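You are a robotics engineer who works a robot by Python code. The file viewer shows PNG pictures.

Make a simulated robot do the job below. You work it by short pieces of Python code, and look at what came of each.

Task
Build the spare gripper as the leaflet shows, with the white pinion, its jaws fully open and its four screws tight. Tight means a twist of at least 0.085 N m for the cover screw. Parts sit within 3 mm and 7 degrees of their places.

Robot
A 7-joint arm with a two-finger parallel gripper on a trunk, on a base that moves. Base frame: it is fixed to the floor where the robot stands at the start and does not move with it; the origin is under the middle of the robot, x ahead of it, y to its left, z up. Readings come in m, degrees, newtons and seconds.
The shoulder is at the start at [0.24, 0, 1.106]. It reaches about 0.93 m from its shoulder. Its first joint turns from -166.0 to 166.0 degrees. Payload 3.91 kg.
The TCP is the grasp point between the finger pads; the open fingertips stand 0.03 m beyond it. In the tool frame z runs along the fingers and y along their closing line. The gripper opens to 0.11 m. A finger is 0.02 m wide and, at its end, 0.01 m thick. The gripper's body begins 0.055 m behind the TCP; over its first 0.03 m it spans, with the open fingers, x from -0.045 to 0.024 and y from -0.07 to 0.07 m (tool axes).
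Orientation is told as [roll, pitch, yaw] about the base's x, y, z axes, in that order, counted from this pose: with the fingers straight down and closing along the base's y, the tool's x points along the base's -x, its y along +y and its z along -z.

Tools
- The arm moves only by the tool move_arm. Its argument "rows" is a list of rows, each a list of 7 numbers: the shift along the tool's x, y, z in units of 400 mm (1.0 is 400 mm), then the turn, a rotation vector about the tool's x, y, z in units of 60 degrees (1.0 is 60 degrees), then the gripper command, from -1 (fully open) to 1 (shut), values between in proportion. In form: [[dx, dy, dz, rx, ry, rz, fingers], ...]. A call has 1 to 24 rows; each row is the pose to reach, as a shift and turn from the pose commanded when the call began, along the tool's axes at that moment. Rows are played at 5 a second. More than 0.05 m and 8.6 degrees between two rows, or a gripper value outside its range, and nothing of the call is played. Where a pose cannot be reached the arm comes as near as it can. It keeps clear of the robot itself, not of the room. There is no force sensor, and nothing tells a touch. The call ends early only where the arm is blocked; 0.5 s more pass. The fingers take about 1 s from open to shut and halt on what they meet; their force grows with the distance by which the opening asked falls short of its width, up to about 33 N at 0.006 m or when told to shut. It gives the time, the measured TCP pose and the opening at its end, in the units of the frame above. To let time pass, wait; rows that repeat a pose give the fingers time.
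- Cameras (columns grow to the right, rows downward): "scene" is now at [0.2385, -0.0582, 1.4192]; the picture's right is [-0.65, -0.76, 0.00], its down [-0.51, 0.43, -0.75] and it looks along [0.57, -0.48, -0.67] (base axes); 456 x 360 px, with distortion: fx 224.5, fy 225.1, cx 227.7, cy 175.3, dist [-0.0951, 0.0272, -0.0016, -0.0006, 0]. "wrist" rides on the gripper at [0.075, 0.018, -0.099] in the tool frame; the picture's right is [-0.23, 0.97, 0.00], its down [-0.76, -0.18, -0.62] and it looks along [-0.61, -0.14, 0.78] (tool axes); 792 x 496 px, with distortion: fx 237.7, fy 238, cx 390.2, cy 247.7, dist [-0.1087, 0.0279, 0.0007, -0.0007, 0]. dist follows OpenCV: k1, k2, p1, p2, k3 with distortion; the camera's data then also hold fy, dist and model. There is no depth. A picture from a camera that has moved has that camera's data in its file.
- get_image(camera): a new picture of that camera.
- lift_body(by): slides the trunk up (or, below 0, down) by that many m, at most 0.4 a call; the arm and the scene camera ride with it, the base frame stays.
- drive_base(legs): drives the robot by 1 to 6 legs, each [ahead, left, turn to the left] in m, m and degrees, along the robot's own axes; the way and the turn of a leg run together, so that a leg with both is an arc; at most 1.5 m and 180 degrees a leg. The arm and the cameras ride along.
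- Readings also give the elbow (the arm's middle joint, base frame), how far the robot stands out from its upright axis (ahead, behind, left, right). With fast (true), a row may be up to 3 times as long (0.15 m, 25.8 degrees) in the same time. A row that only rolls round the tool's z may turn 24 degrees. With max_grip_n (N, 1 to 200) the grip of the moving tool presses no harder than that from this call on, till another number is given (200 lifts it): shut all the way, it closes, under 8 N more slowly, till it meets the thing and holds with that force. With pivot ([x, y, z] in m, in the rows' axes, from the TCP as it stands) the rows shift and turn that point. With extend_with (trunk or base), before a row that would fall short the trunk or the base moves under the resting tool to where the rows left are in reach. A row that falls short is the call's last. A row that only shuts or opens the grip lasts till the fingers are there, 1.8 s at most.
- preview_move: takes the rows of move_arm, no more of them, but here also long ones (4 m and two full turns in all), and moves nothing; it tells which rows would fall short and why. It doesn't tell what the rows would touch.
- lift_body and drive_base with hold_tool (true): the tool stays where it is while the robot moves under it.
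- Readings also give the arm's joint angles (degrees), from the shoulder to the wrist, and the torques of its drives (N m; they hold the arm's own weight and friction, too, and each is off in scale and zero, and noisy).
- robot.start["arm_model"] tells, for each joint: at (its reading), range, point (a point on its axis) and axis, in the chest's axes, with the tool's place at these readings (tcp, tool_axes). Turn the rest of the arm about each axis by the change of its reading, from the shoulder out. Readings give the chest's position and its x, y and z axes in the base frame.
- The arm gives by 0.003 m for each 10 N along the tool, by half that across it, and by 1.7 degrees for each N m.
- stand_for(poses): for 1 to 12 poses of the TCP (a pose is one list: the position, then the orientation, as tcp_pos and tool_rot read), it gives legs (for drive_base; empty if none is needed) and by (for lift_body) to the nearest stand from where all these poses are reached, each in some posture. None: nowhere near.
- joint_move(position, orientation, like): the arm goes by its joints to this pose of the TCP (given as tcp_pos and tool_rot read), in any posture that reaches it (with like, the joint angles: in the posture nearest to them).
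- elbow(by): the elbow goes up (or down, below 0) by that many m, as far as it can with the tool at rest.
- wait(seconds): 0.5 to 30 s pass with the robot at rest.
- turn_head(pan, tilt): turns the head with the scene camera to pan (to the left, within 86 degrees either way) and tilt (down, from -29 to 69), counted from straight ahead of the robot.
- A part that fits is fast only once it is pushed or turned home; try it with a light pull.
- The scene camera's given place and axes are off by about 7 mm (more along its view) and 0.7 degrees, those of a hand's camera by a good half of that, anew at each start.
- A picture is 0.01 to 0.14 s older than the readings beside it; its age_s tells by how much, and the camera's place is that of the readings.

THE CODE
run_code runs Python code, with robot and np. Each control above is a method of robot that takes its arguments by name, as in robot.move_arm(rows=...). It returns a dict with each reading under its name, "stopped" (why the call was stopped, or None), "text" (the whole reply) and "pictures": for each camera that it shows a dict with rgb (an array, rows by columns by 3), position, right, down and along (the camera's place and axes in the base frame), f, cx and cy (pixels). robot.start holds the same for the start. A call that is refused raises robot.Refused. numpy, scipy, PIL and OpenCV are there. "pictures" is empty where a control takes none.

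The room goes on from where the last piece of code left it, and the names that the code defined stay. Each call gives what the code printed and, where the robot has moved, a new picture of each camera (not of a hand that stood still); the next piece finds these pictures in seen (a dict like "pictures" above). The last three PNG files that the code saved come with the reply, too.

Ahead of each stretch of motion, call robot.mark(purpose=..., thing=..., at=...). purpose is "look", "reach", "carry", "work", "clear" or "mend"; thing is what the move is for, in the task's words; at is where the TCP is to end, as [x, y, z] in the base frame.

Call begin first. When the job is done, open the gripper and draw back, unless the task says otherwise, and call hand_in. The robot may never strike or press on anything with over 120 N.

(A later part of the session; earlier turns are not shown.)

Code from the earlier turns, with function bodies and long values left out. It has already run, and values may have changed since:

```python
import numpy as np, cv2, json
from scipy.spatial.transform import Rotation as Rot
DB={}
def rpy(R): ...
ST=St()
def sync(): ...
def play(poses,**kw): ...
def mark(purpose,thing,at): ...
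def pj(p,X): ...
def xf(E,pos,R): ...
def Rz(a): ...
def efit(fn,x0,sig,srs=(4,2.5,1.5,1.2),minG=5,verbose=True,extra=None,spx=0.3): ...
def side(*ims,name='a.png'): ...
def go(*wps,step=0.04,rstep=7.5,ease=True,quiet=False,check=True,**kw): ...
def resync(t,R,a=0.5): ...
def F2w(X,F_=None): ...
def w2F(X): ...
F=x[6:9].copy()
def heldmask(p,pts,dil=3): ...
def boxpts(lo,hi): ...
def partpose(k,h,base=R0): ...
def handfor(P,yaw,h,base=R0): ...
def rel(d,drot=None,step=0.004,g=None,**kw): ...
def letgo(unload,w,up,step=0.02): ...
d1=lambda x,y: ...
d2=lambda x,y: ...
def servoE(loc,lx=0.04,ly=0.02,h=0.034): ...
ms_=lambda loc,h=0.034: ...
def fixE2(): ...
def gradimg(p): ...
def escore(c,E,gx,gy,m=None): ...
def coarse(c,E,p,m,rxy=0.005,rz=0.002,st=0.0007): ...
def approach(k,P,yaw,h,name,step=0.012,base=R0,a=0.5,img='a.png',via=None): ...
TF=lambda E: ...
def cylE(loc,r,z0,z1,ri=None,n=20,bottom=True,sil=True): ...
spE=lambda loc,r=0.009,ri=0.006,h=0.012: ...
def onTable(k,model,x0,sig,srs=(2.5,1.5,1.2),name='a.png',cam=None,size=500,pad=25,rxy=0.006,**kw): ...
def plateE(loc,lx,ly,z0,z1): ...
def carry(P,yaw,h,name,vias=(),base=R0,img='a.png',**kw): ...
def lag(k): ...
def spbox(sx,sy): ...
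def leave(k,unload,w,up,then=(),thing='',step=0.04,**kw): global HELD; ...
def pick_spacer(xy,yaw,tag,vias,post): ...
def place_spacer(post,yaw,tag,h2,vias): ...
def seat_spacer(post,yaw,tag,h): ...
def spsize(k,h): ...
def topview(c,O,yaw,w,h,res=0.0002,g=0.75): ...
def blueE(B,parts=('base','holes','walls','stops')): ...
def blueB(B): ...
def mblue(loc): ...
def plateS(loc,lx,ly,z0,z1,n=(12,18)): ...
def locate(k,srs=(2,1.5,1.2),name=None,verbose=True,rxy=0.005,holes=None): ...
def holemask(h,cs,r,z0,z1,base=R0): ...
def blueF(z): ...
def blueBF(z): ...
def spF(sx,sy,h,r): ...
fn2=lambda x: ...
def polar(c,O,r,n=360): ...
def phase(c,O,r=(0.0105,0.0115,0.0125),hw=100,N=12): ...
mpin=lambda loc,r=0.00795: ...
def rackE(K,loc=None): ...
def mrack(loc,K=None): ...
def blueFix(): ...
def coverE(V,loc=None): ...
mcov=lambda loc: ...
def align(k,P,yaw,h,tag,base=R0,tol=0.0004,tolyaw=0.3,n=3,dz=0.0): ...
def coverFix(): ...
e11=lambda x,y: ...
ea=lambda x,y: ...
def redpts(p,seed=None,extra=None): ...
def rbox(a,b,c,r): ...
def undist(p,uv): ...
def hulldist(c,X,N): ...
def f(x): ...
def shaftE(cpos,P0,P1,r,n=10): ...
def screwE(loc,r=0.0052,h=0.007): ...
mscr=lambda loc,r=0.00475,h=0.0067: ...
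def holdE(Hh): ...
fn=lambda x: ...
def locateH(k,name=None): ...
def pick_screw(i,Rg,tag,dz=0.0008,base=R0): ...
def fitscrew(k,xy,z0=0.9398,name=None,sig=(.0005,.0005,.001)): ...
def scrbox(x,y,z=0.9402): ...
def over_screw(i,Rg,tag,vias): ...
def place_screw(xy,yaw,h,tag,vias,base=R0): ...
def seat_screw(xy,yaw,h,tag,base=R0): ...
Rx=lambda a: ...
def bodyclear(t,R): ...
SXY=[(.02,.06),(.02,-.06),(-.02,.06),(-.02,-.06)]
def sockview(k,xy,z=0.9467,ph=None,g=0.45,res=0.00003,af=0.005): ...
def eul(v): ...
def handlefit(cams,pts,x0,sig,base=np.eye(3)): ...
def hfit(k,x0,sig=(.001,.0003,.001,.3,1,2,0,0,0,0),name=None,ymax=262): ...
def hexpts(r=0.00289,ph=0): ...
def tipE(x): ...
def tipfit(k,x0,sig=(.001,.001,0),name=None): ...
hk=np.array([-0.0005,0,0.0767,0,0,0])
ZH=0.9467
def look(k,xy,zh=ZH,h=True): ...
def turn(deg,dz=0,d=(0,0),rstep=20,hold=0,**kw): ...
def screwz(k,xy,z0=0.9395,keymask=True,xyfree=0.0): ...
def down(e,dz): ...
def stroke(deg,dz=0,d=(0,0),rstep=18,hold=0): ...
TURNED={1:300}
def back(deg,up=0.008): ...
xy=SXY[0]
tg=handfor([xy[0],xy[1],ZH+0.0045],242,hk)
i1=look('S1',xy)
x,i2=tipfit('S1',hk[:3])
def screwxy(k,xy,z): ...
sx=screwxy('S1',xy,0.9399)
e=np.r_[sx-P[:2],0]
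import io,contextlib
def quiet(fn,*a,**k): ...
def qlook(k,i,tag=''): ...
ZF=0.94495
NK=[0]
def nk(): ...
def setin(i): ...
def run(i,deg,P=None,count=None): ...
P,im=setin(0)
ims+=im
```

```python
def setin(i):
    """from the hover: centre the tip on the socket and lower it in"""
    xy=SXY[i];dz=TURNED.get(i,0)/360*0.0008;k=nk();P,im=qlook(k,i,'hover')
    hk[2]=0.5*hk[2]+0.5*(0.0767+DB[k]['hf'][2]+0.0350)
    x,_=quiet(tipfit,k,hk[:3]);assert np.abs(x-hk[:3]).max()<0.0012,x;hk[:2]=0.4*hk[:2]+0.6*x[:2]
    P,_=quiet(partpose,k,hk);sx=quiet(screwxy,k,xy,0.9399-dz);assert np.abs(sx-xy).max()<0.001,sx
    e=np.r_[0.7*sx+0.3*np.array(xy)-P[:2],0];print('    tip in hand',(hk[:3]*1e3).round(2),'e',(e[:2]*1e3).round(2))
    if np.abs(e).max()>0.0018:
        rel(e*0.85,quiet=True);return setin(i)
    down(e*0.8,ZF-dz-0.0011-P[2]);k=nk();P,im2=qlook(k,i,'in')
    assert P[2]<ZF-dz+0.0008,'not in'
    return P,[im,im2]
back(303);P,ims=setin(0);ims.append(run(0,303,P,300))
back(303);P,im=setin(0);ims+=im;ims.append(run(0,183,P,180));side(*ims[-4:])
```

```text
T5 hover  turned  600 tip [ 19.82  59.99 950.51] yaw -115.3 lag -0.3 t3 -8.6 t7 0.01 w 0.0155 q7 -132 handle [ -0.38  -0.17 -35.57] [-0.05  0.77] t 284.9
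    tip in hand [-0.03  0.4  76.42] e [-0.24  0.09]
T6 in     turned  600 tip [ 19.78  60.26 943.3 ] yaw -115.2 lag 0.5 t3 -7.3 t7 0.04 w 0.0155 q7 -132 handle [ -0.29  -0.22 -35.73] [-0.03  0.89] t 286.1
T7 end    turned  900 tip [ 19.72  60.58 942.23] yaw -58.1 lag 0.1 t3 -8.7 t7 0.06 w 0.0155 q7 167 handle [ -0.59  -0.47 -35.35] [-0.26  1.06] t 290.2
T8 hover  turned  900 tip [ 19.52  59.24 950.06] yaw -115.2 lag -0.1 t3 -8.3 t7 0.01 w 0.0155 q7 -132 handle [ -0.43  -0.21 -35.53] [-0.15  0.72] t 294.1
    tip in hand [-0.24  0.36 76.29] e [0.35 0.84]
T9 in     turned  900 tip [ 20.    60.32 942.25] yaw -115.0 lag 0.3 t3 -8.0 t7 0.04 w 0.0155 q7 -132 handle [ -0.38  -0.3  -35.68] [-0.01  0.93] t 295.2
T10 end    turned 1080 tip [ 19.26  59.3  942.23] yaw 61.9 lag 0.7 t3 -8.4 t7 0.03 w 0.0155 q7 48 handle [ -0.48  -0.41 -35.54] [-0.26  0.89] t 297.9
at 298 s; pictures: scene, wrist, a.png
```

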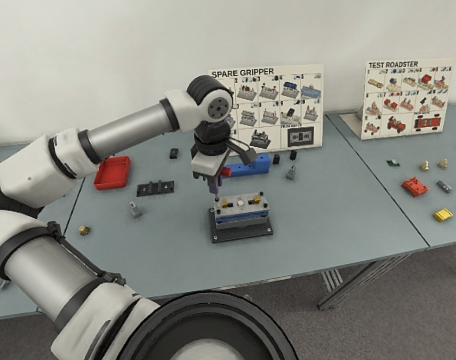

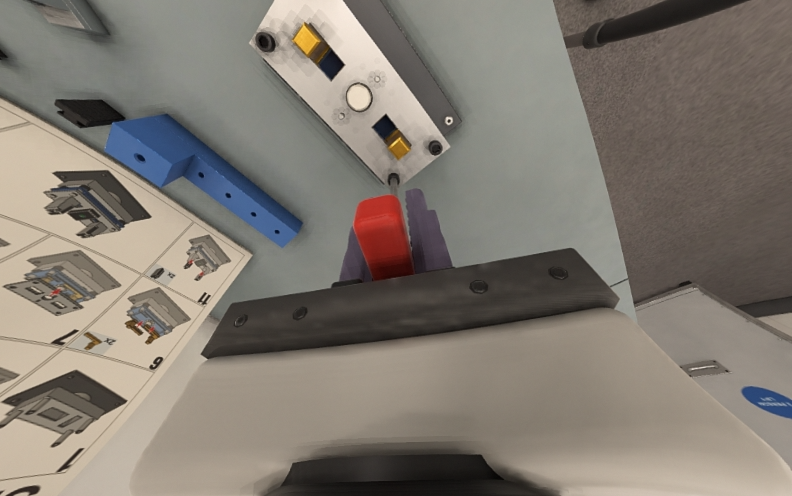

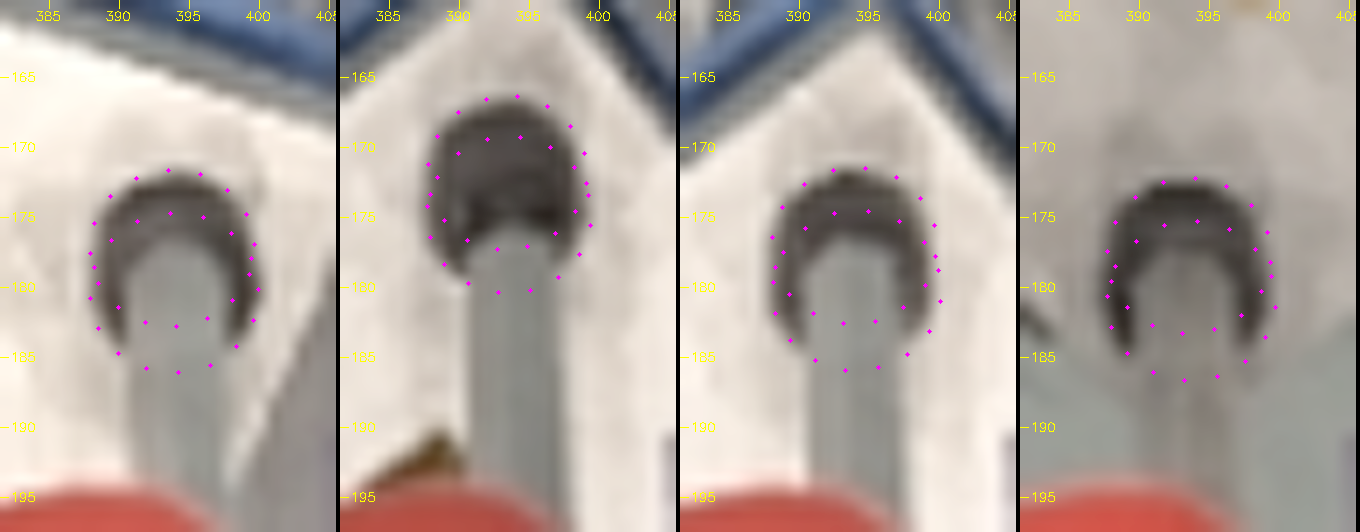

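```python
def feel(i,total,step=30):
    done=0
    while done<total:
        s=min(step,total-done);stroke(s,-s/360*0.0008,rstep=14);done+=s;TURNED[i]+=s;k=nk();P,im=qlook(k,i,'feel')
        r=ST.r
        if r['grip_width']>0.0159 or abs(r['joint torques'][6]-0.04)>0.16 or abs(DB[k]['hf'][5]-0.9)>0.9: return True,im
    return False,im
hit,im=feel(0,120);print(hit);side(im)
```

```text
T11 feel   turned 1110 tip [ 19.2   59.68 942.21] yaw 32.0 lag 0.8 t3 -8.5 t7 0.05 w 0.0155 q7 78 handle [ -0.6   -0.37 -35.54] [-0.38  0.73] t 298.8
T12 feel   turned 1140 tip [ 19.31  60.18 941.85] yaw 1.9 lag 0.5 t3 -8.6 t7 0.04 w 0.0155 q7 107 handle [ -0.73  -0.32 -35.31] [-0.35  0.54] t 299.7
T13 feel   turned 1170 tip [ 19.51  60.51 941.61] yaw -28.0 lag 0.3 t3 -8.7 t7 0.05 w 0.0155 q7 138 handle [ -0.74  -0.32 -35.11] [-0.3   0.53] t 300.6
T14 feel   turned 1200 tip [ 20.03  60.73 941.34] yaw -58.0 lag 0.1 t3 -8.6 t7 0.05 w 0.0155 q7 167 handle [ -0.62  -0.52 -35.28] [-0.14  1.1 ] t 301.5
False
at 301 s; pictures: scene, wrist, a.png
```

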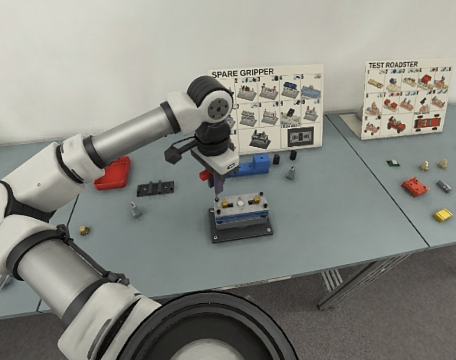

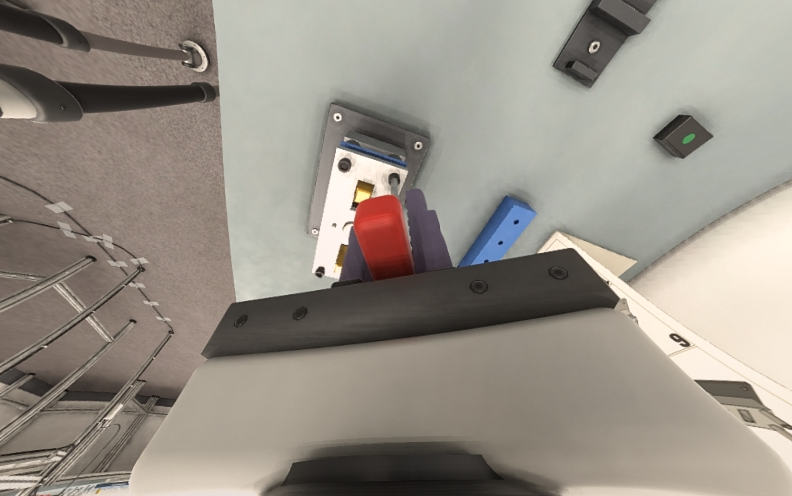

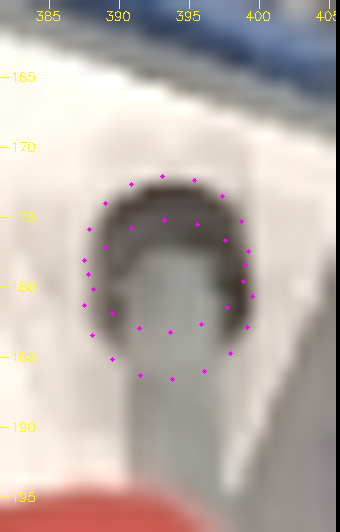

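```python
back(303,0.0085);P,ims=setin(0);TURNED[0]-=3
hit,im=feel(0,303);print(hit);side(*ims,im)
```

```text
T15 hover  turned 1200 tip [ 19.92  60.66 949.02] yaw -115.0 lag -0.7 t3 -8.5 t7 0.02 w 0.0155 q7 -132 handle [ -0.5   -0.2  -35.51] [-0.15  0.64] t 305.4
    tip in hand [-0.47  0.21 76.24] e [ 0.08 -0.58]
T16 in     turned 1200 tip [ 19.94  60.09 942.13] yaw -115.1 lag 0.2 t3 -8.2 t7 -0.02 w 0.0155 q7 -132 handle [ -0.42  -0.27 -35.69] [-0.09  0.83] t 306.6
T17 feel   turned 1227 tip [ 19.94  59.17 941.91] yaw -145.0 lag 0.1 t3 -8.2 t7 0.01 w 0.0155 q7 -104 handle [ -0.44  -0.17 -35.84] [-0.07  0.71] t 307.6
T18 feel   turned 1257 tip [ 19.72  59.4  941.96] yaw -174.9 lag 0.2 t3 -8.8 t7 0.05 w 0.0155 q7 -75 handle [ -0.36   0.04 -36.05] [0.05 0.48] t 308.5
T19 feel   turned 1287 tip [ 20.11  58.88 941.81] yaw 154.9 lag 0.1 t3 -8.2 t7 0.08 w 0.0155 q7 -46 handle [ -0.55  -0.05 -35.58] [-0.2  0.6] t 309.4
T20 feel   turned 1317 tip [ 19.71  58.58 941.58] yaw 125.1 lag -0.0 t3 -8.2 t7 0.06 w 0.0155 q7 -16 handle [ -0.42  -0.09 -35.58] [-0.18  0.71] t 310.3
T21 feel   turned 1347 tip [ 19.57  58.98 941.13] yaw 94.9 lag -0.4 t3 -8.3 t7 0.05 w 0.0155 q7 14 handle [ -0.48  -0.15 -35.49] [-0.37  0.64] t 311.2
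T22 feel   turned 1377 tip [ 19.1   58.99 941.84] yaw 65.0 lag 0.3 t3 -8.1 t7 0.02 w 0.0155 q7 44 handle [ -0.48  -0.33 -35.51] [-0.3   0.78] t 312.2
T23 feel   turned 1407 tip [ 19.04  59.34 941.64] yaw 34.9 lag 0.2 t3 -9.1 t7 0.00 w 0.0155 q7 74 handle [ -0.61  -0.32 -35.45] [-0.5   0.71] t 313.2
T24 feel   turned 1437 tip [ 19.3   59.66 941.31] yaw 4.9 lag -0.0 t3 -8.3 t7 -0.04 w 0.0155 q7 105 handle [ -0.67  -0.31 -35.45] [-0.29  0.58] t 314.2
T25 feel   turned 1467 tip [ 19.86  59.39 941.01] yaw -25.1 lag -0.3 t3 -8.8 t7 0.01 w 0.0155 q7 134 handle [ -0.69  -0.37 -35.39] [-0.38  0.67] t 315.2
T26 feel   turned 1497 tip [ 19.98  59.81 940.99] yaw -55.0 lag -0.2 t3 -8.9 t7 0.15 w 0.0155 q7 164 handle [ -0.5   -0.45 -35.61] [-0.21  0.85] t 316.2
T27 feel   turned 1500 tip [ 20.43  59.92 940.85] yaw -57.9 lag -0.4 t3 -8.8 t7 0.24 w 0.0155 q7 166 handle [ -0.54  -0.38 -35.46] [0.04 0.6 ] t 316.8
True
at 317 s; pictures: scene, wrist, a.png
```

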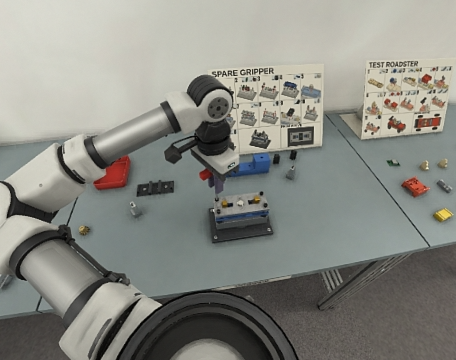

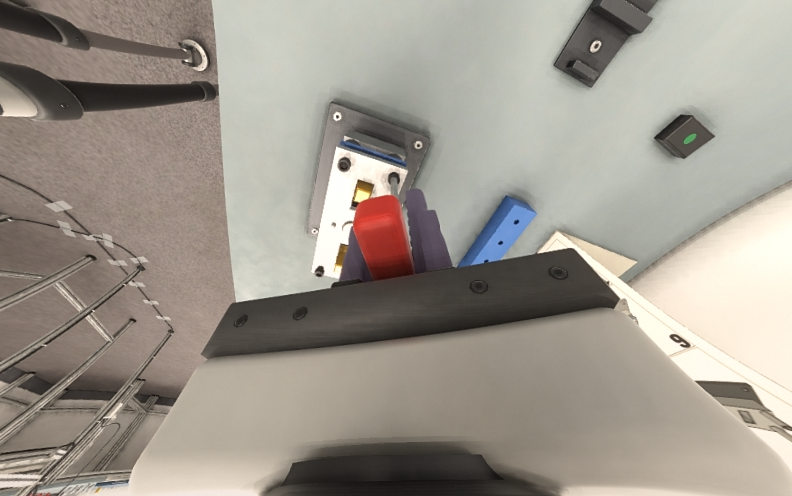

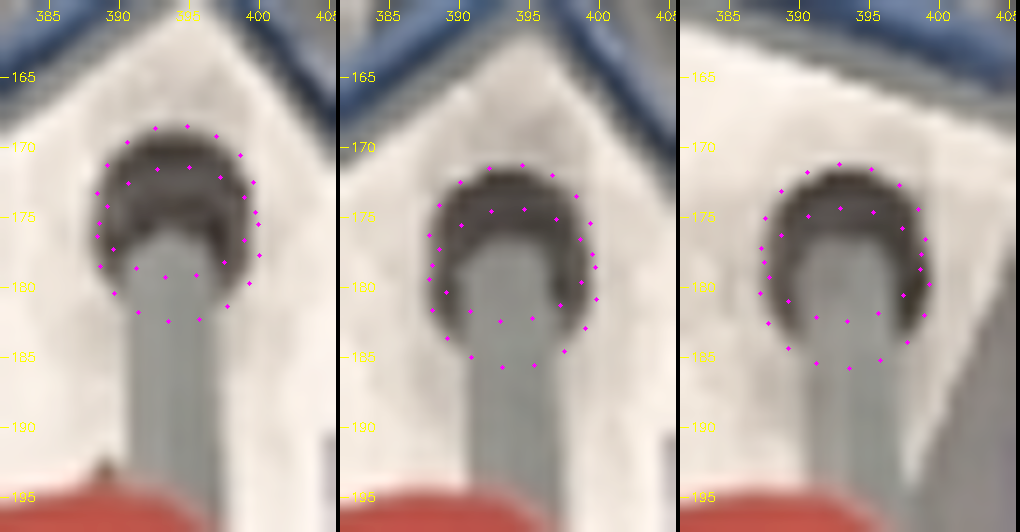

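```python
q=robot.get_image(camera='wrist');print([k for k in q]);print(q['text'][:600])
T=[robot.get_image(camera='wrist').get('joint torques') for _ in range(6)];print(T)
```

```text
['stopped', 'text', 'taken', 'pictures']
taken
[None, None, None, None, None, None]
at 317 s; pictures: none, as the robot has not moved
```

```python
def tq(n=2):
    T=[ST.r['joint torques'][6]]
    for _ in range(n): ST.r=robot.wait(seconds=0.5);T.append(ST.r['joint torques'][6])
    return T
stroke(3);TURNED[0]+=3;P,im=qlook(nk(),0,'tight');print(tq(3),ST.r['grip_width'])
base7=[DB[k]['tau'][6] for k in DB if k[0]=='T' and 'tau' in DB[k]][:25];print(np.mean(base7),np.std(base7))
```

```text
T28 tight  turned 1503 tip [ 20.4   59.92 940.92] yaw -60.9 lag -0.3 t3 -8.7 t7 0.19 w 0.0155 q7 170 handle [ -0.59  -0.41 -35.33] [-0.09  0.57] t 317.4
[0.19, 0.17, 0.13, 0.07] 0.0155
0.0328 0.029734828064073283
at 319 s; pictures: scene, wrist
```

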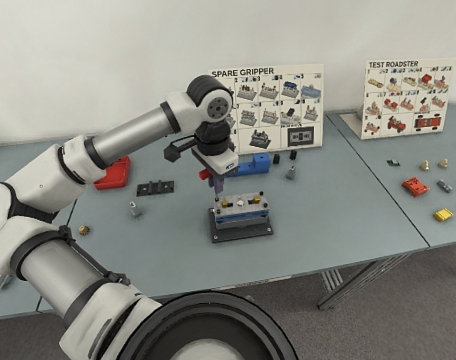

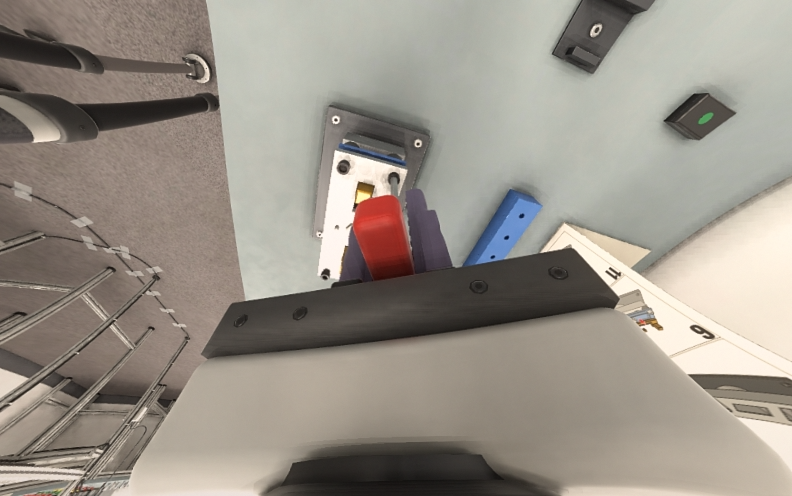

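```python
def back(deg,up=0.008,unload=0):
    dl=ST.R.T@[0,0,up]/0.4;n=int(np.ceil((deg-unload)/23.5));u=-unload/60
    rows=([[0,0,0,0,0,u,float(ST.g)]] if unload else [])+[[*map(float,dl*s),0,0,u,float(ST.g)] for s in(0.3,0.7,1,1)]+[[*map(float,dl),0,0,float(u-(deg-unload)*s/60),float(ST.g)] for s in np.arange(1,n+1)/n]
    r=robot.move_arm(rows=rows);ST.r=r;ST.p=ST.p+[0,0,up];ST.R=ST.R@Rz(-deg)
    if r['stopped'] or 'short' in r['text']: print('STOPPED',r['text']);sync();raise RuntimeError('stopped')
back(63.5,0.008,2.5);P,ims=setin(0);TURNED[0]-=3
for s in(6,6):
    stroke(s);TURNED[0]+=s;P,im=qlook(nk(),0,'tight')
    if ST.r['joint torques'][6]>0.28 or ST.r['grip_width']>0.0159: break
print(tq(2));side(*ims,im)
```

```text
T29 hover  turned 1503 tip [ 20.36  58.95 948.71] yaw 2.1 lag -0.5 t3 -8.1 t7 0.03 w 0.0155 q7 108 handle [ -0.68  -0.54 -35.39] [-0.38  0.73] t 320.8
    tip in hand [-0.2  -0.02 76.28] e [0.19 1.16]
T30 in     turned 1503 tip [ 19.9   59.93 941.27] yaw 2.2 lag 0.2 t3 -8.3 t7 -0.04 w 0.0155 q7 108 handle [ -0.68  -0.47 -35.42] [-0.38  0.65] t 322.0
T31 tight  turned 1506 tip [ 19.9   60.29 941.12] yaw -3.3 lag 0.1 t3 -8.8 t7 0.21 w 0.0155 q7 114 handle [ -0.69  -0.48 -35.38] [-0.19  0.72] t 322.7
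T32 tight  turned 1512 tip [ 19.96  60.19 941.12] yaw -9.4 lag 0.1 t3 -8.6 t7 0.23 w 0.0155 q7 120 handle [ -0.66  -0.47 -35.48] [-0.3  0.6] t 323.5
[0.23, 0.15, 0.06]
at 325 s; pictures: scene, wrist, a.png
```

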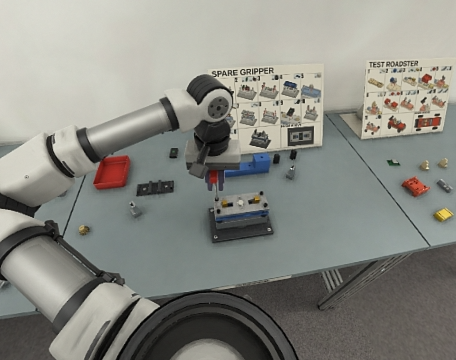

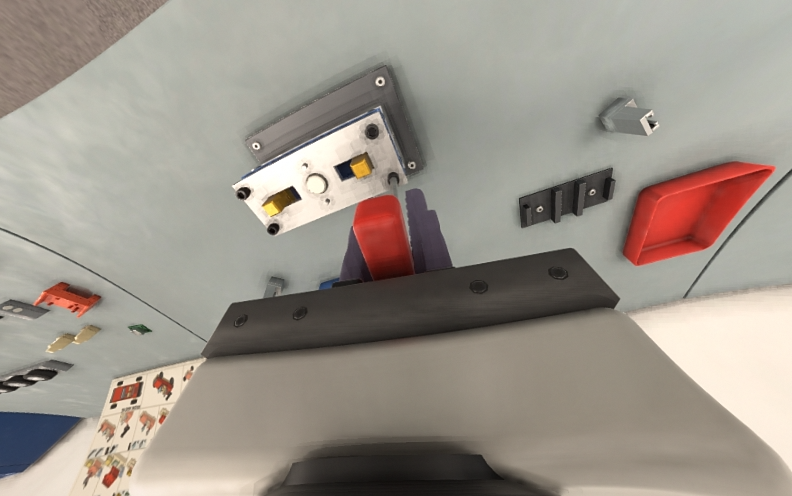

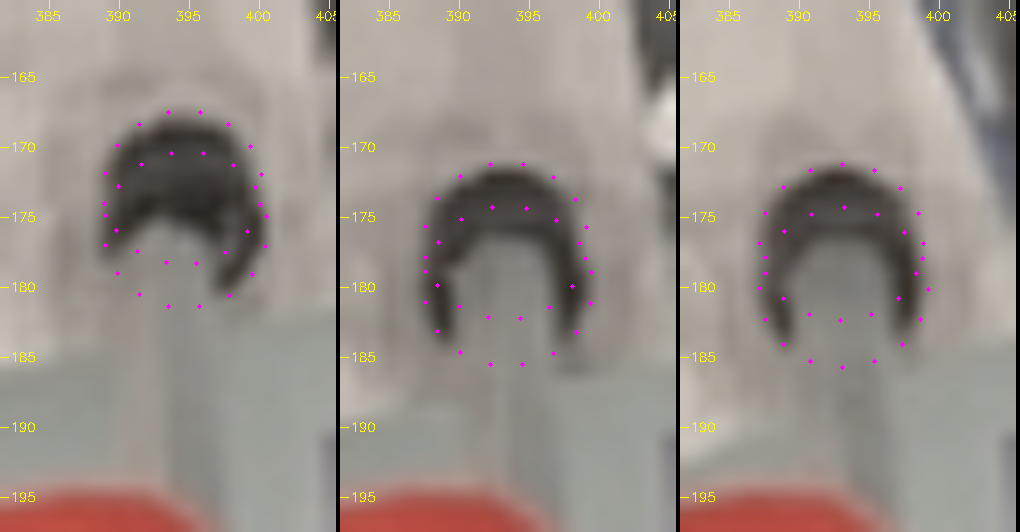

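```python
def yawF(): return (rpy(Rz(-F[2])@ST.R)[2]+80)%360-80
def hop(i,yaw,k,unload=2.5):
    xy=SXY[i];dz=TURNED.get(i,0)/360*0.0008;mark('work','screw',F2w([xy[0],xy[1],ZF-dz+hk[2]]))
    t,R=DB[k]['loc'];tg=handfor([xy[0],xy[1],ZH-dz+0.0045],yaw,hk);D=tg[0]-t;deg=yaw-yawF()
    L=np.linalg.norm(D[:2]);top=(0.958 if L>0.05 else 0.9535)+hk[2]-t[2]
    W=[(np.zeros(3),unload),(np.array([0,0,top*0.25]),unload),(np.array([0,0,top*0.65]),unload),(np.array([0,0,top]),unload+4)]
    n=int(np.ceil(L/0.03))+1;w=np.ones(n);w[0]=w[-1]=0.6
    for s in np.cumsum(w)/w.sum(): W.append((np.r_[D[:2]*s,top],min(deg,W[-1][1]+8)))
    a0=W[-1][1];m=int(np.ceil((deg-a0)/23.5))
    W+=[(np.r_[D[:2],top],a0+(deg-a0)*s) for s in np.arange(1,m+1)/max(m,1)]+[(D,deg)]
    assert len(W)<=24,len(W)
    r=robot.move_arm(rows=[[*map(float,ST.R.T@p/0.4),0,0,float(-a/60),float(ST.g)] for p,a in W]);ST.r=r;ST.p=ST.p+D;ST.R=ST.R@Rz(-deg)
    if r['stopped'] or 'short' in r['text']: print('STOPPED',r['text']);sync();raise RuntimeError('stopped')
def room(): return 166-ST.r['joint angles'][6]
hop(2,231,'T32');P,ims=setin(2);side(*ims);print(room())
for k in['T%d'%NK[0],'T%d'%(NK[0]-1)]: print([tuple(map(float,screwz(k,s,z))) for s,z in zip(SXY,(0.9368,0.9385,0.94,0.94))])
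```

```text
T33 hover  turned    0 tip [-18.65  60.41 949.53] yaw -129.1 lag -1.6 t3 -7.7 t7 0.07 w 0.0155 q7 -121 handle [ -0.47  -0.17 -35.69] [-0.03  0.41] t 328.3
    tip in hand [-0.01 -0.16 76.14] e [-1.36 -0.79]
T34 in     turned    0 tip [-19.97  60.1  945.23] yaw -129.3 lag -0.2 t3 -7.9 t7 0.06 w 0.0155 q7 -122 handle [ -0.47  -0.17 -35.71] [-0.12  0.5 ] t 329.2
287.6
[(936.7, 0.27), (938.34, 0.14), (940.12, 0.42), (938.92, 0.15)]
[(936.73, 0.3), (938.37, 0.14), (940.26, 0.33), (938.99, 0.16)]
at 329 s; pictures: scene, wrist, a.png
```

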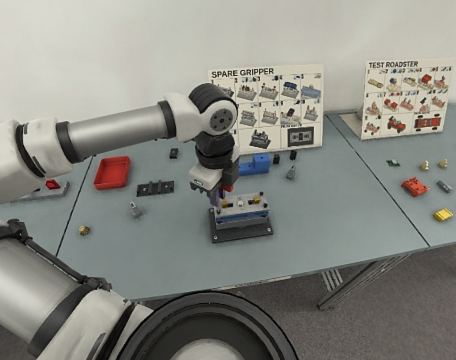

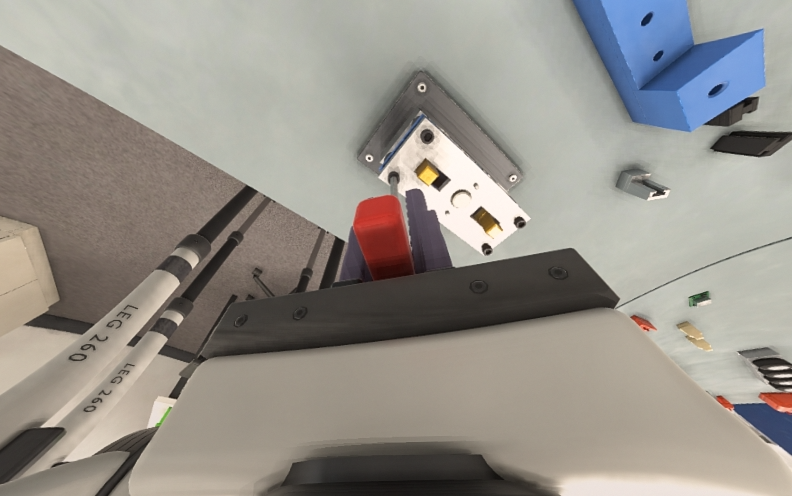

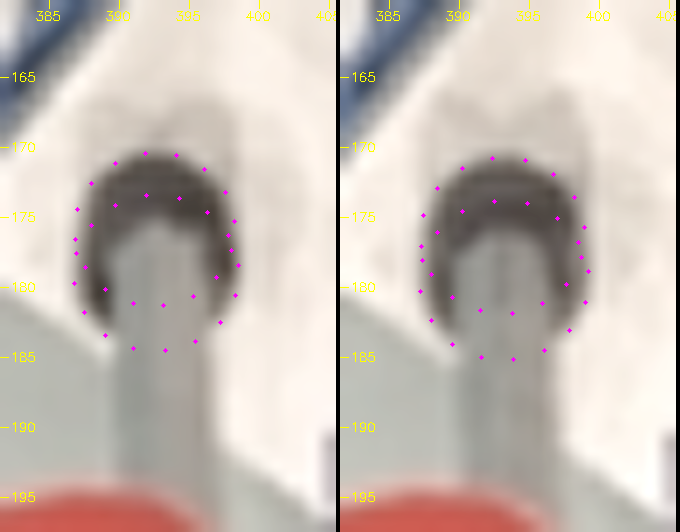

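```python
TURNED[2]=0
ims=[run(2,287,P)]
for _ in range(3):
    back(303);P,im=setin(2);ims+=[im[1],run(2,303,P,300)]
side(*ims[-4:])
```

```text
T35 end    turned  287 tip [-19.97  60.47 944.71] yaw -55.8 lag -0.1 t3 -8.4 t7 0.05 w 0.0155 q7 160 handle [ -0.54  -0.41 -35.53] [-0.13  0.96] t 333.1
T36 hover  turned  287 tip [-19.87  59.74 952.31] yaw -113.2 lag -0.5 t3 -8.1 t7 0.08 w 0.0155 q7 -138 handle [ -0.43  -0.31 -35.68] [-0.08  0.9 ] t 336.9
    tip in hand [ 0.08 -0.13 76.08] e [-0.32 -0.01]
T37 in     turned  287 tip [-20.18  59.97 944.23] yaw -112.9 lag 0.5 t3 -6.5 t7 0.05 w 0.0155 q7 -138 handle [ -0.41  -0.28 -35.82] [-0.14  0.87] t 338.1
T38 end    turned  587 tip [-21.14  60.42 943.22] yaw -56.0 lag 0.2 t3 -8.2 t7 0.06 w 0.0155 q7 160 handle [ -0.51  -0.38 -35.82] [-0.19  0.92] t 342.1
T39 hover  turned  587 tip [-19.86  60.32 950.41] yaw -113.3 lag -0.6 t3 -7.7 t7 0.01 w 0.0155 q7 -138 handle [ -0.45  -0.3  -35.84] [-0.13  0.89] t 345.9
    tip in hand [-0.26  0.18 75.97] e [-0.38 -0.02]
T40 in     turned  587 tip [-19.62  59.03 946.81] yaw -113.3 lag 3.7 t3 -4.1 t7 -0.02 w 0.0155 q7 -138 handle [ -0.46  -0.25 -35.88] [-0.11  0.8 ] t 346.8
Traceback (most recent call last):
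  File "code150", line 4, in <module>
    back(303);P,im=setin(2);ims+=[im[1],run(2,303,P,300)]
                   ~~~~~^^^
  File "code143", line 11, in setin
    assert P[2]<ZF-dz+0.0008,'not in'
           ^^^^^^^^^^^^^^^^^
AssertionError: not in
at 347 s; pictures: scene, wrist
```

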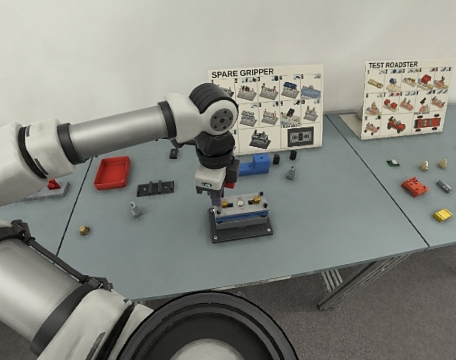

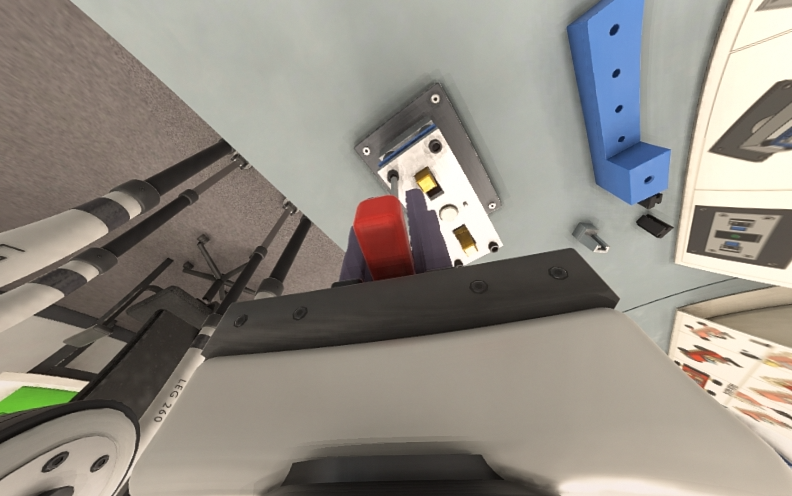

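```python
LK=0.0767+0.0014;ZF=0.94495-0.0014
def setin(i,tries=2):
    """from the hover: centre the tip on the socket and lower it in"""
    xy=SXY[i];dz=TURNED.get(i,0)/360*0.0008;k=nk();P,im=qlook(k,i,'hover')
    hk[2]=0.5*hk[2]+0.5*(LK+DB[k]['hf'][2]+0.0350)
    x,_=quiet(tipfit,k,hk[:3]);assert np.abs(x-hk[:3]).max()<0.0012,x;hk[:2]=0.4*hk[:2]+0.6*x[:2]
    P,_=quiet(partpose,k,hk);sx=quiet(screwxy,k,xy,0.9399-dz);assert np.abs(sx-xy).max()<0.001,sx
    e=np.r_[0.5*sx+0.5*np.array(xy)-P[:2],0];print('    tip in hand',(hk[:3]*1e3).round(2),'e',(e[:2]*1e3).round(2))
    if np.abs(e).max()>0.0018:
        rel(e*0.85,quiet=True);return setin(i,tries)
    down(e*0.85,ZF-dz-0.0011-P[2]);k=nk();P,im2=qlook(k,i,'in')
    if P[2]>ZF-dz+0.0010:
        assert tries>0,'not in'
        e=np.array(xy)-P[:2];rel([0,0,lag(k)[2]*1e-3+0.002],quiet=True);return setin(i,tries-1)
    return P,[im,im2]
hk[2]+=0.0014;hk[0]-=0.0005
mark('mend','screw',F2w([-0.02,0.06,1.021]))
p_=ST.p.copy();play([(p_+[0,0,0.003],ST.R,ST.g),(p_+[0,0,0.0062],ST.R,ST.g),(p_+[0,0.0007,0.0062],ST.R,ST.g)])
P,im=setin(2);mark('work','screw',F2w([-0.02,0.06,1.019]));side(*im)
```

```text
T41 hover  turned  587 tip [-19.85  59.21 947.26] yaw -113.2 lag -0.7 t3 -7.8 t7 0.11 w 0.0155 q7 -138 handle [ -0.47  -0.3  -35.81] [-0.1   0.86] t 347.5
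    tip in hand [-0.84  0.2  77.33] e [-0.18  0.75]
T42 in     turned  587 tip [-20.29  59.95 942.03] yaw -113.2 lag 0.2 t3 -6.9 t7 0.10 w 0.0155 q7 -138 handle [ -0.45  -0.25 -35.97] [-0.18  0.8 ] t 348.3
at 348 s; pictures: scene, wrist, a.png
```

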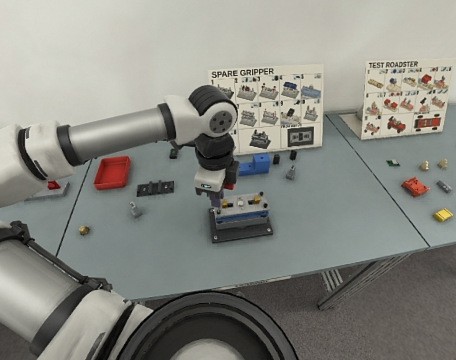

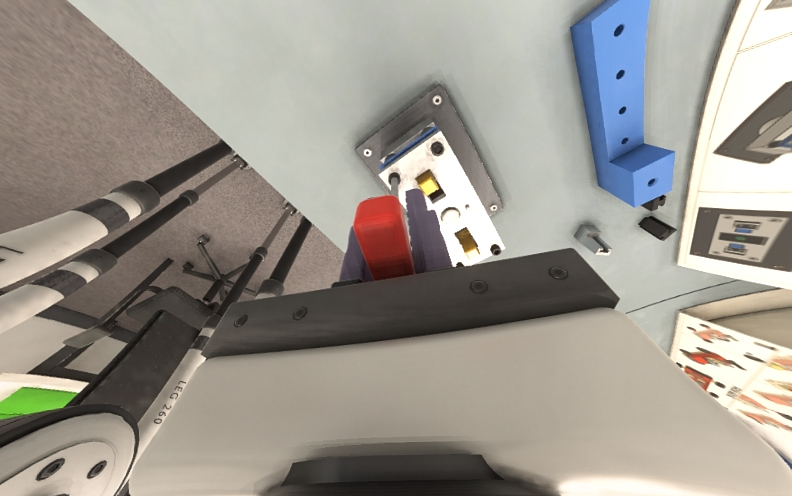

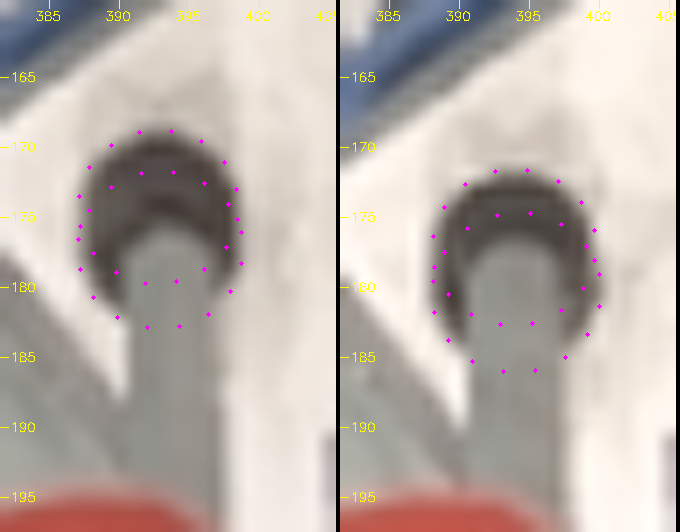

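```python
def back(deg,up=0.0078,unload=0,lower=0.0016):
    dl=ST.R.T@[0,0,1]/0.4;n=int(np.ceil((deg-unload-6)/23.5));u=-unload/60;g=float(ST.g)
    rows=([[0,0,0,0,0,u,g]] if unload else [])+[[*map(float,dl*up*s),0,0,u,g] for s in(0.35,0.75,1,1)]+[[*map(float,dl*up),0,0,float(u-(deg-unload-6)*s/60),g] for s in np.arange(1,n+1)/n]+[[*map(float,dl*(up-lower)),0,0,-deg/60,g]]
    r=robot.move_arm(rows=rows);ST.r=r;ST.p=ST.p+[0,0,up-lower];ST.R=ST.R@Rz(-deg)
    if r['stopped'] or 'short' in r['text']: print('STOPPED',r['text']);sync();raise RuntimeError('stopped')
ims=[run(2,303,P,300)]
back(303);P,im=setin(2);ims+=[im[1],run(2,303,P,300)]
back(303);P,im=setin(2);ims+=[im[1],run(2,163,P,160)]
side(*ims[-4:])
```

```text
T43 end    turned  887 tip [-20.34  60.79 941.07] yaw -56.2 lag -0.1 t3 -7.0 t7 0.04 w 0.0155 q7 160 handle [ -0.56  -0.42 -35.82] [-0.17  0.94] t 352.3
T44 hover  turned  887 tip [-20.53  60.15 947.05] yaw -113.3 lag -0.3 t3 -8.2 t7 0.07 w 0.0155 q7 -138 handle [ -0.51  -0.27 -35.92] [-0.06  0.76] t 356.3
    tip in hand [-1.44  0.11 77.25] e [0.85 0.27]
T45 in     turned  887 tip [-19.98  60.15 941.  ] yaw -113.3 lag 0.2 t3 -7.5 t7 0.05 w 0.0155 q7 -138 handle [ -0.54  -0.28 -35.87] [-0.19  0.73] t 357.4
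T46 end    turned 1187 tip [-19.43  60.17 940.27] yaw -55.8 lag 0.1 t3 -7.1 t7 0.07 w 0.0155 q7 160 handle [ -0.56  -0.41 -35.98] [0.   0.93] t 361.3
T47 hover  turned 1187 tip [-19.82  60.64 945.  ] yaw -113.1 lag -1.3 t3 -7.8 t7 0.04 w 0.0155 q7 -138 handle [ -0.63  -0.28 -35.82] [-0.23  0.72] t 365.3
    tip in hand [-1.61 -0.24 77.27] e [ 0.19 -0.68]
T48 in     turned 1187 tip [-20.22  59.76 941.07] yaw -113.1 lag -0.1 t3 -7.7 t7 0.06 w 0.0155 q7 -138 handle [ -0.61  -0.27 -35.88] [-0.19  0.72] t 366.1
T49 end    turned 1347 tip [-19.56  60.94 939.91] yaw 84.1 lag -0.9 t3 -7.9 t7 0.08 w 0.0155 q7 21 handle [ -0.5   -0.26 -36.03] [-0.04  0.69] t 368.7
at 369 s; pictures: scene, wrist, a.png
```

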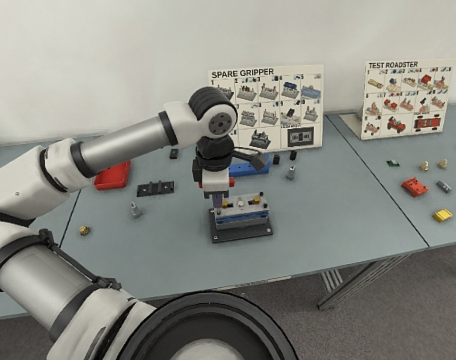

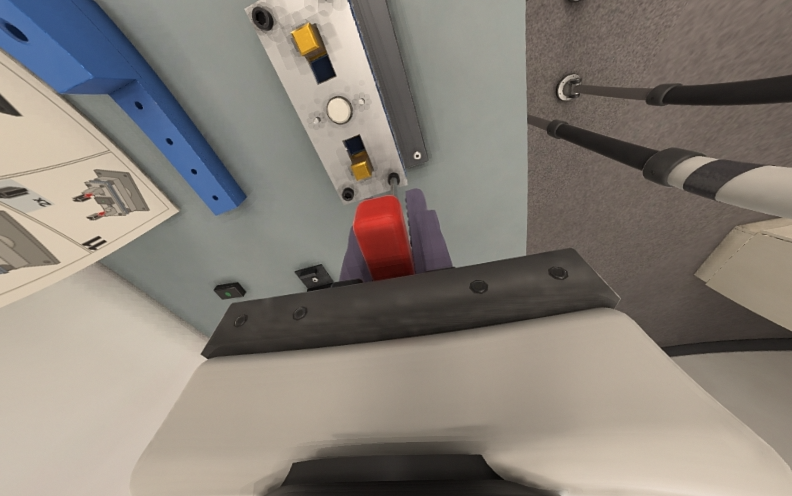

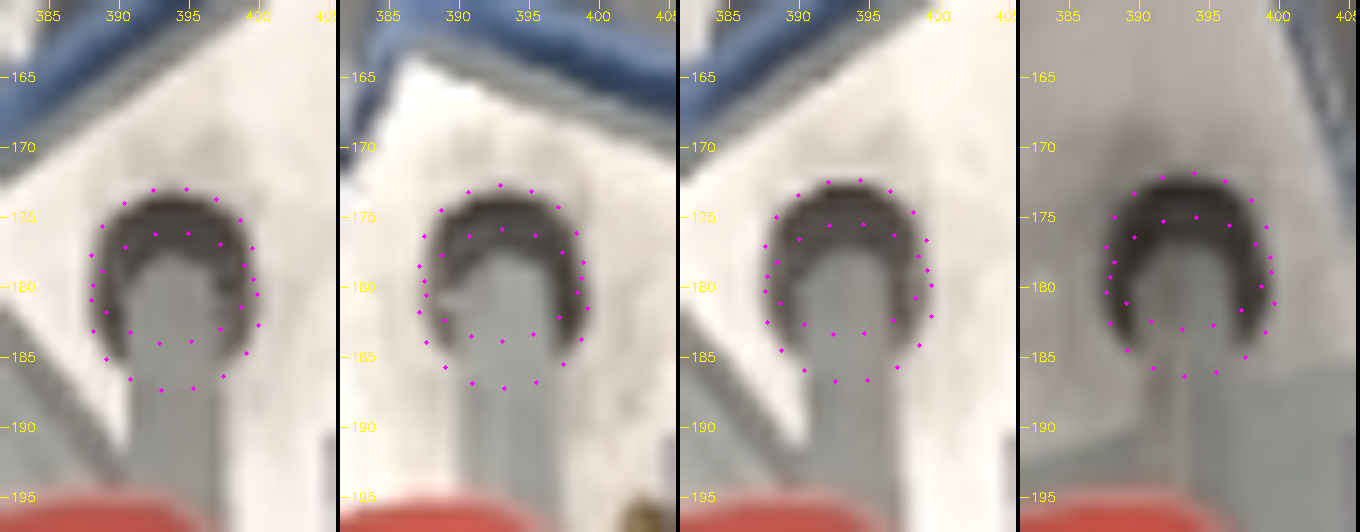

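```python
def feel(i,steps,lim=0.17):
    for s in steps:
        stroke(s,-s/360*0.0008,rstep=16);TURNED[i]+=s;k=nk();P,im=qlook(k,i,'feel');r=ST.r
        if r['grip_width']>0.0159 or r['joint torques'][6]>lim or abs(DB[k]['hf'][5]-0.8)>0.9: return True,im
    return False,im
hit,im=feel(2,[45,40,35,28]);print(hit);side(im)
```

```text
T50 feel   turned 1392 tip [-18.69  60.01 940.01] yaw 39.1 lag -0.7 t3 -8.7 t7 0.06 w 0.0155 q7 66 handle [ -0.6   -0.35 -35.78] [-0.03  0.63] t 369.8
T51 feel   turned 1432 tip [-18.15  59.78 939.73] yaw -1.1 lag -0.9 t3 -8.4 t7 0.00 w 0.0155 q7 106 handle [ -0.55  -0.39 -35.97] [0.07 0.75] t 370.9
T52 feel   turned 1467 tip [-18.94  59.32 939.85] yaw -36.0 lag -0.7 t3 -8.2 t7 0.08 w 0.0155 q7 141 handle [ -0.88  -0.24 -35.31] [-0.21  0.31] t 372.0
T53 feel   turned 1495 tip [-19.08  59.49 940.18] yaw -63.9 lag -0.3 t3 -8.1 t7 0.14 w 0.0155 q7 168 handle [ -0.47  -0.32 -36.13] [-0.12  0.68] t 372.9
False
at 373 s; pictures: scene, wrist, a.png
```

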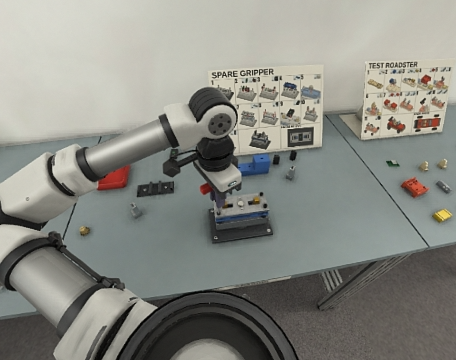

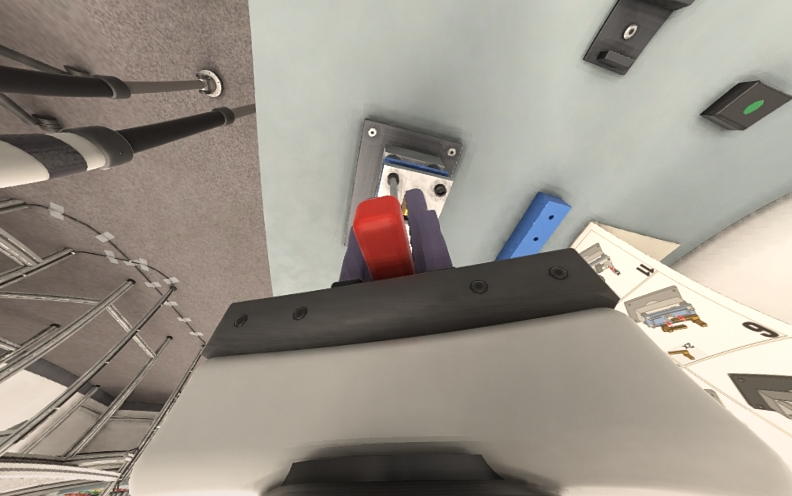

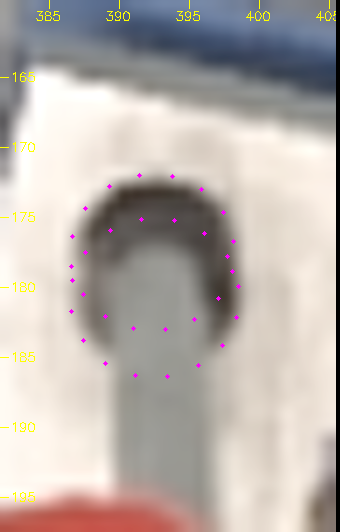

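```python
back(63,unload=2.5);P,ims=setin(2);TURNED[2]-=3
for s in(14,8):
    stroke(s);TURNED[2]+=s;P,im=qlook(nk(),2,'tight')
    if ST.r['joint torques'][6]>0.27 or ST.r['grip_width']>0.0159: break
side(*ims,im)
```

```text
T54 hover  turned 1495 tip [-19.02  60.11 945.7 ] yaw -0.8 lag -0.9 t3 -7.7 t7 0.06 w 0.0155 q7 108 handle [ -0.67  -0.45 -35.8 ] [-0.18  0.69] t 375.0
    tip in hand [-1.18 -0.5  77.28] e [-0.47  0.01]
T55 in     turned 1495 tip [-19.36  59.77 939.3 ] yaw -1.0 lag -0.8 t3 -7.3 t7 0.04 w 0.0155 q7 108 handle [ -0.66  -0.47 -35.75] [-0.12  0.72] t 376.0
T56 tight  turned 1506 tip [-19.73  59.62 939.23] yaw -15.0 lag -0.9 t3 -7.7 t7 0.17 w 0.0155 q7 121 handle [ -0.7   -0.43 -35.71] [-0.29  0.48] t 376.7
T57 tight  turned 1514 tip [-19.97  59.68 939.45] yaw -22.8 lag -0.6 t3 -7.9 t7 0.28 w 0.0155 q7 128 handle [ -0.66  -0.4  -35.77] [-0.25  0.4 ] t 377.5
at 377 s; pictures: scene, wrist, a.png
```

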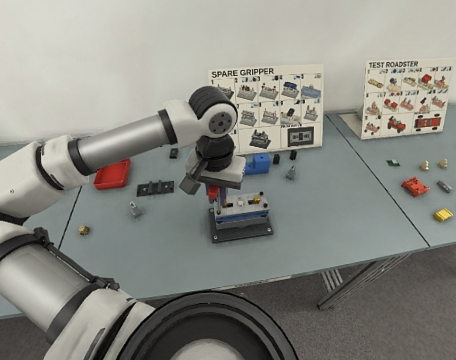

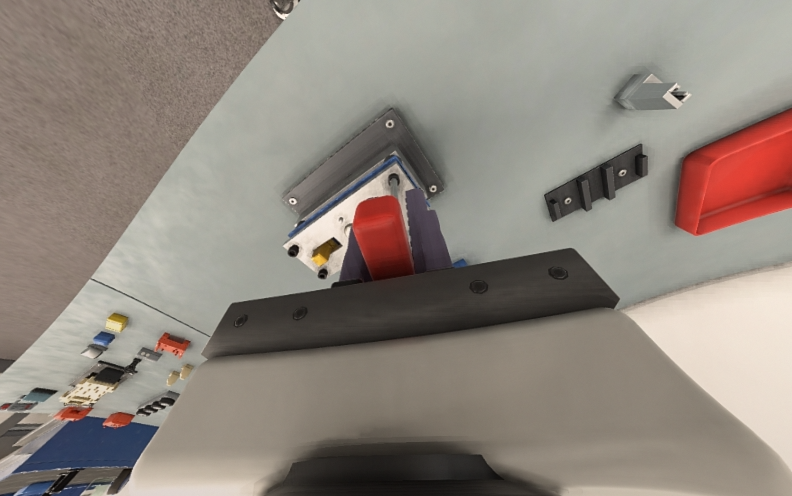

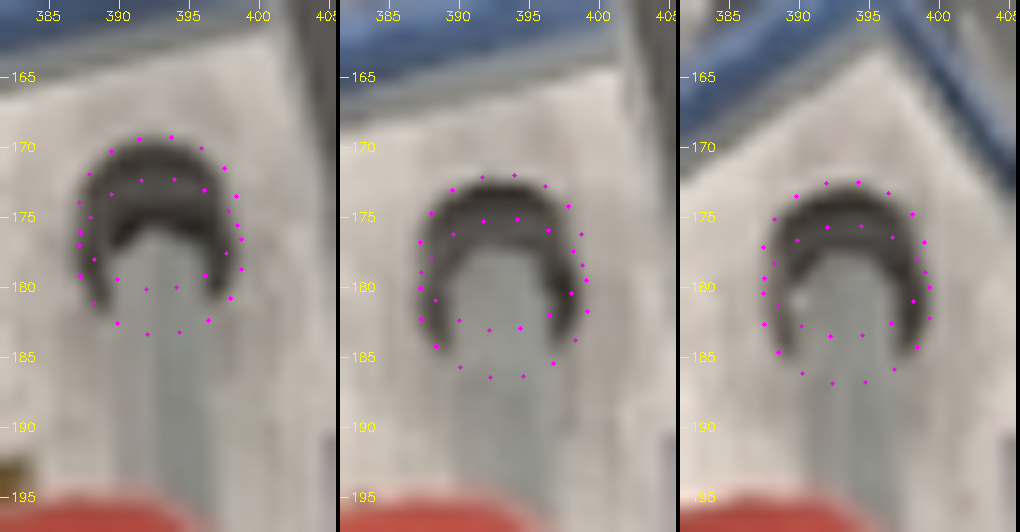

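```python
def vis(k,xy,z):
    c=DB[k].get('cam');
    if c is None: return None
    X=F2w([xy[0],xy[1],z]);uv=pj(c,X)[0];d=(X-c['position'])@c['along']
    if not(15<uv[0]<777 and 12<uv[1]<200): return None
    return d
cand=sorted([(vis(k,SXY[3],ZH),k) for k in DB if k[0] in 'RST' and vis(k,SXY[3],ZH)]);print(cand[:10])
side(*[sockview(k,SXY[3],ph=9,res=0.00004) for d,k in cand[:5]],name='a.png')
cand=sorted([(vis(k,SXY[1],ZH),k) for k in DB if k[0] in 'T' and vis(k,SXY[1],ZH)]);print(cand[:10])
side(*[sockview(k,SXY[1],z=ZH-0.0014,ph=-4,res=0.00004) for d,k in cand[:5]],name='b.png')
```

```text
[(np.float64(0.12450052477519333), 'T20'), (np.float64(0.13248254343427518), 'T23'), (np.float64(0.13581550939399703), 'T11'), (np.float64(0.14925717693032883), 'T50'), (np.float64(0.15804085964688147), 'T19'), (np.float64(0.16848499007911227), 'T24'), (np.float64(0.17141678350455927), 'T30'), (np.float64(0.17295418426469228), 'T12'), (np.float64(0.17702921936911573), 'T29'), (np.float64(0.17865843324484565), 'R12')]
[(np.float64(0.11964727817861581), 'T49'), (np.float64(0.1250335805238512), 'T22'), (np.float64(0.12778629550597245), 'T10'), (np.float64(0.13844419710214573), 'T19'), (np.float64(0.1553386946094668), 'T23'), (np.float64(0.15924606163818392), 'T11'), (np.float64(0.17150706115167896), 'T50'), (np.float64(0.173820085018831), 'T18')]
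at 377 s; pictures: a.png, b.png
```

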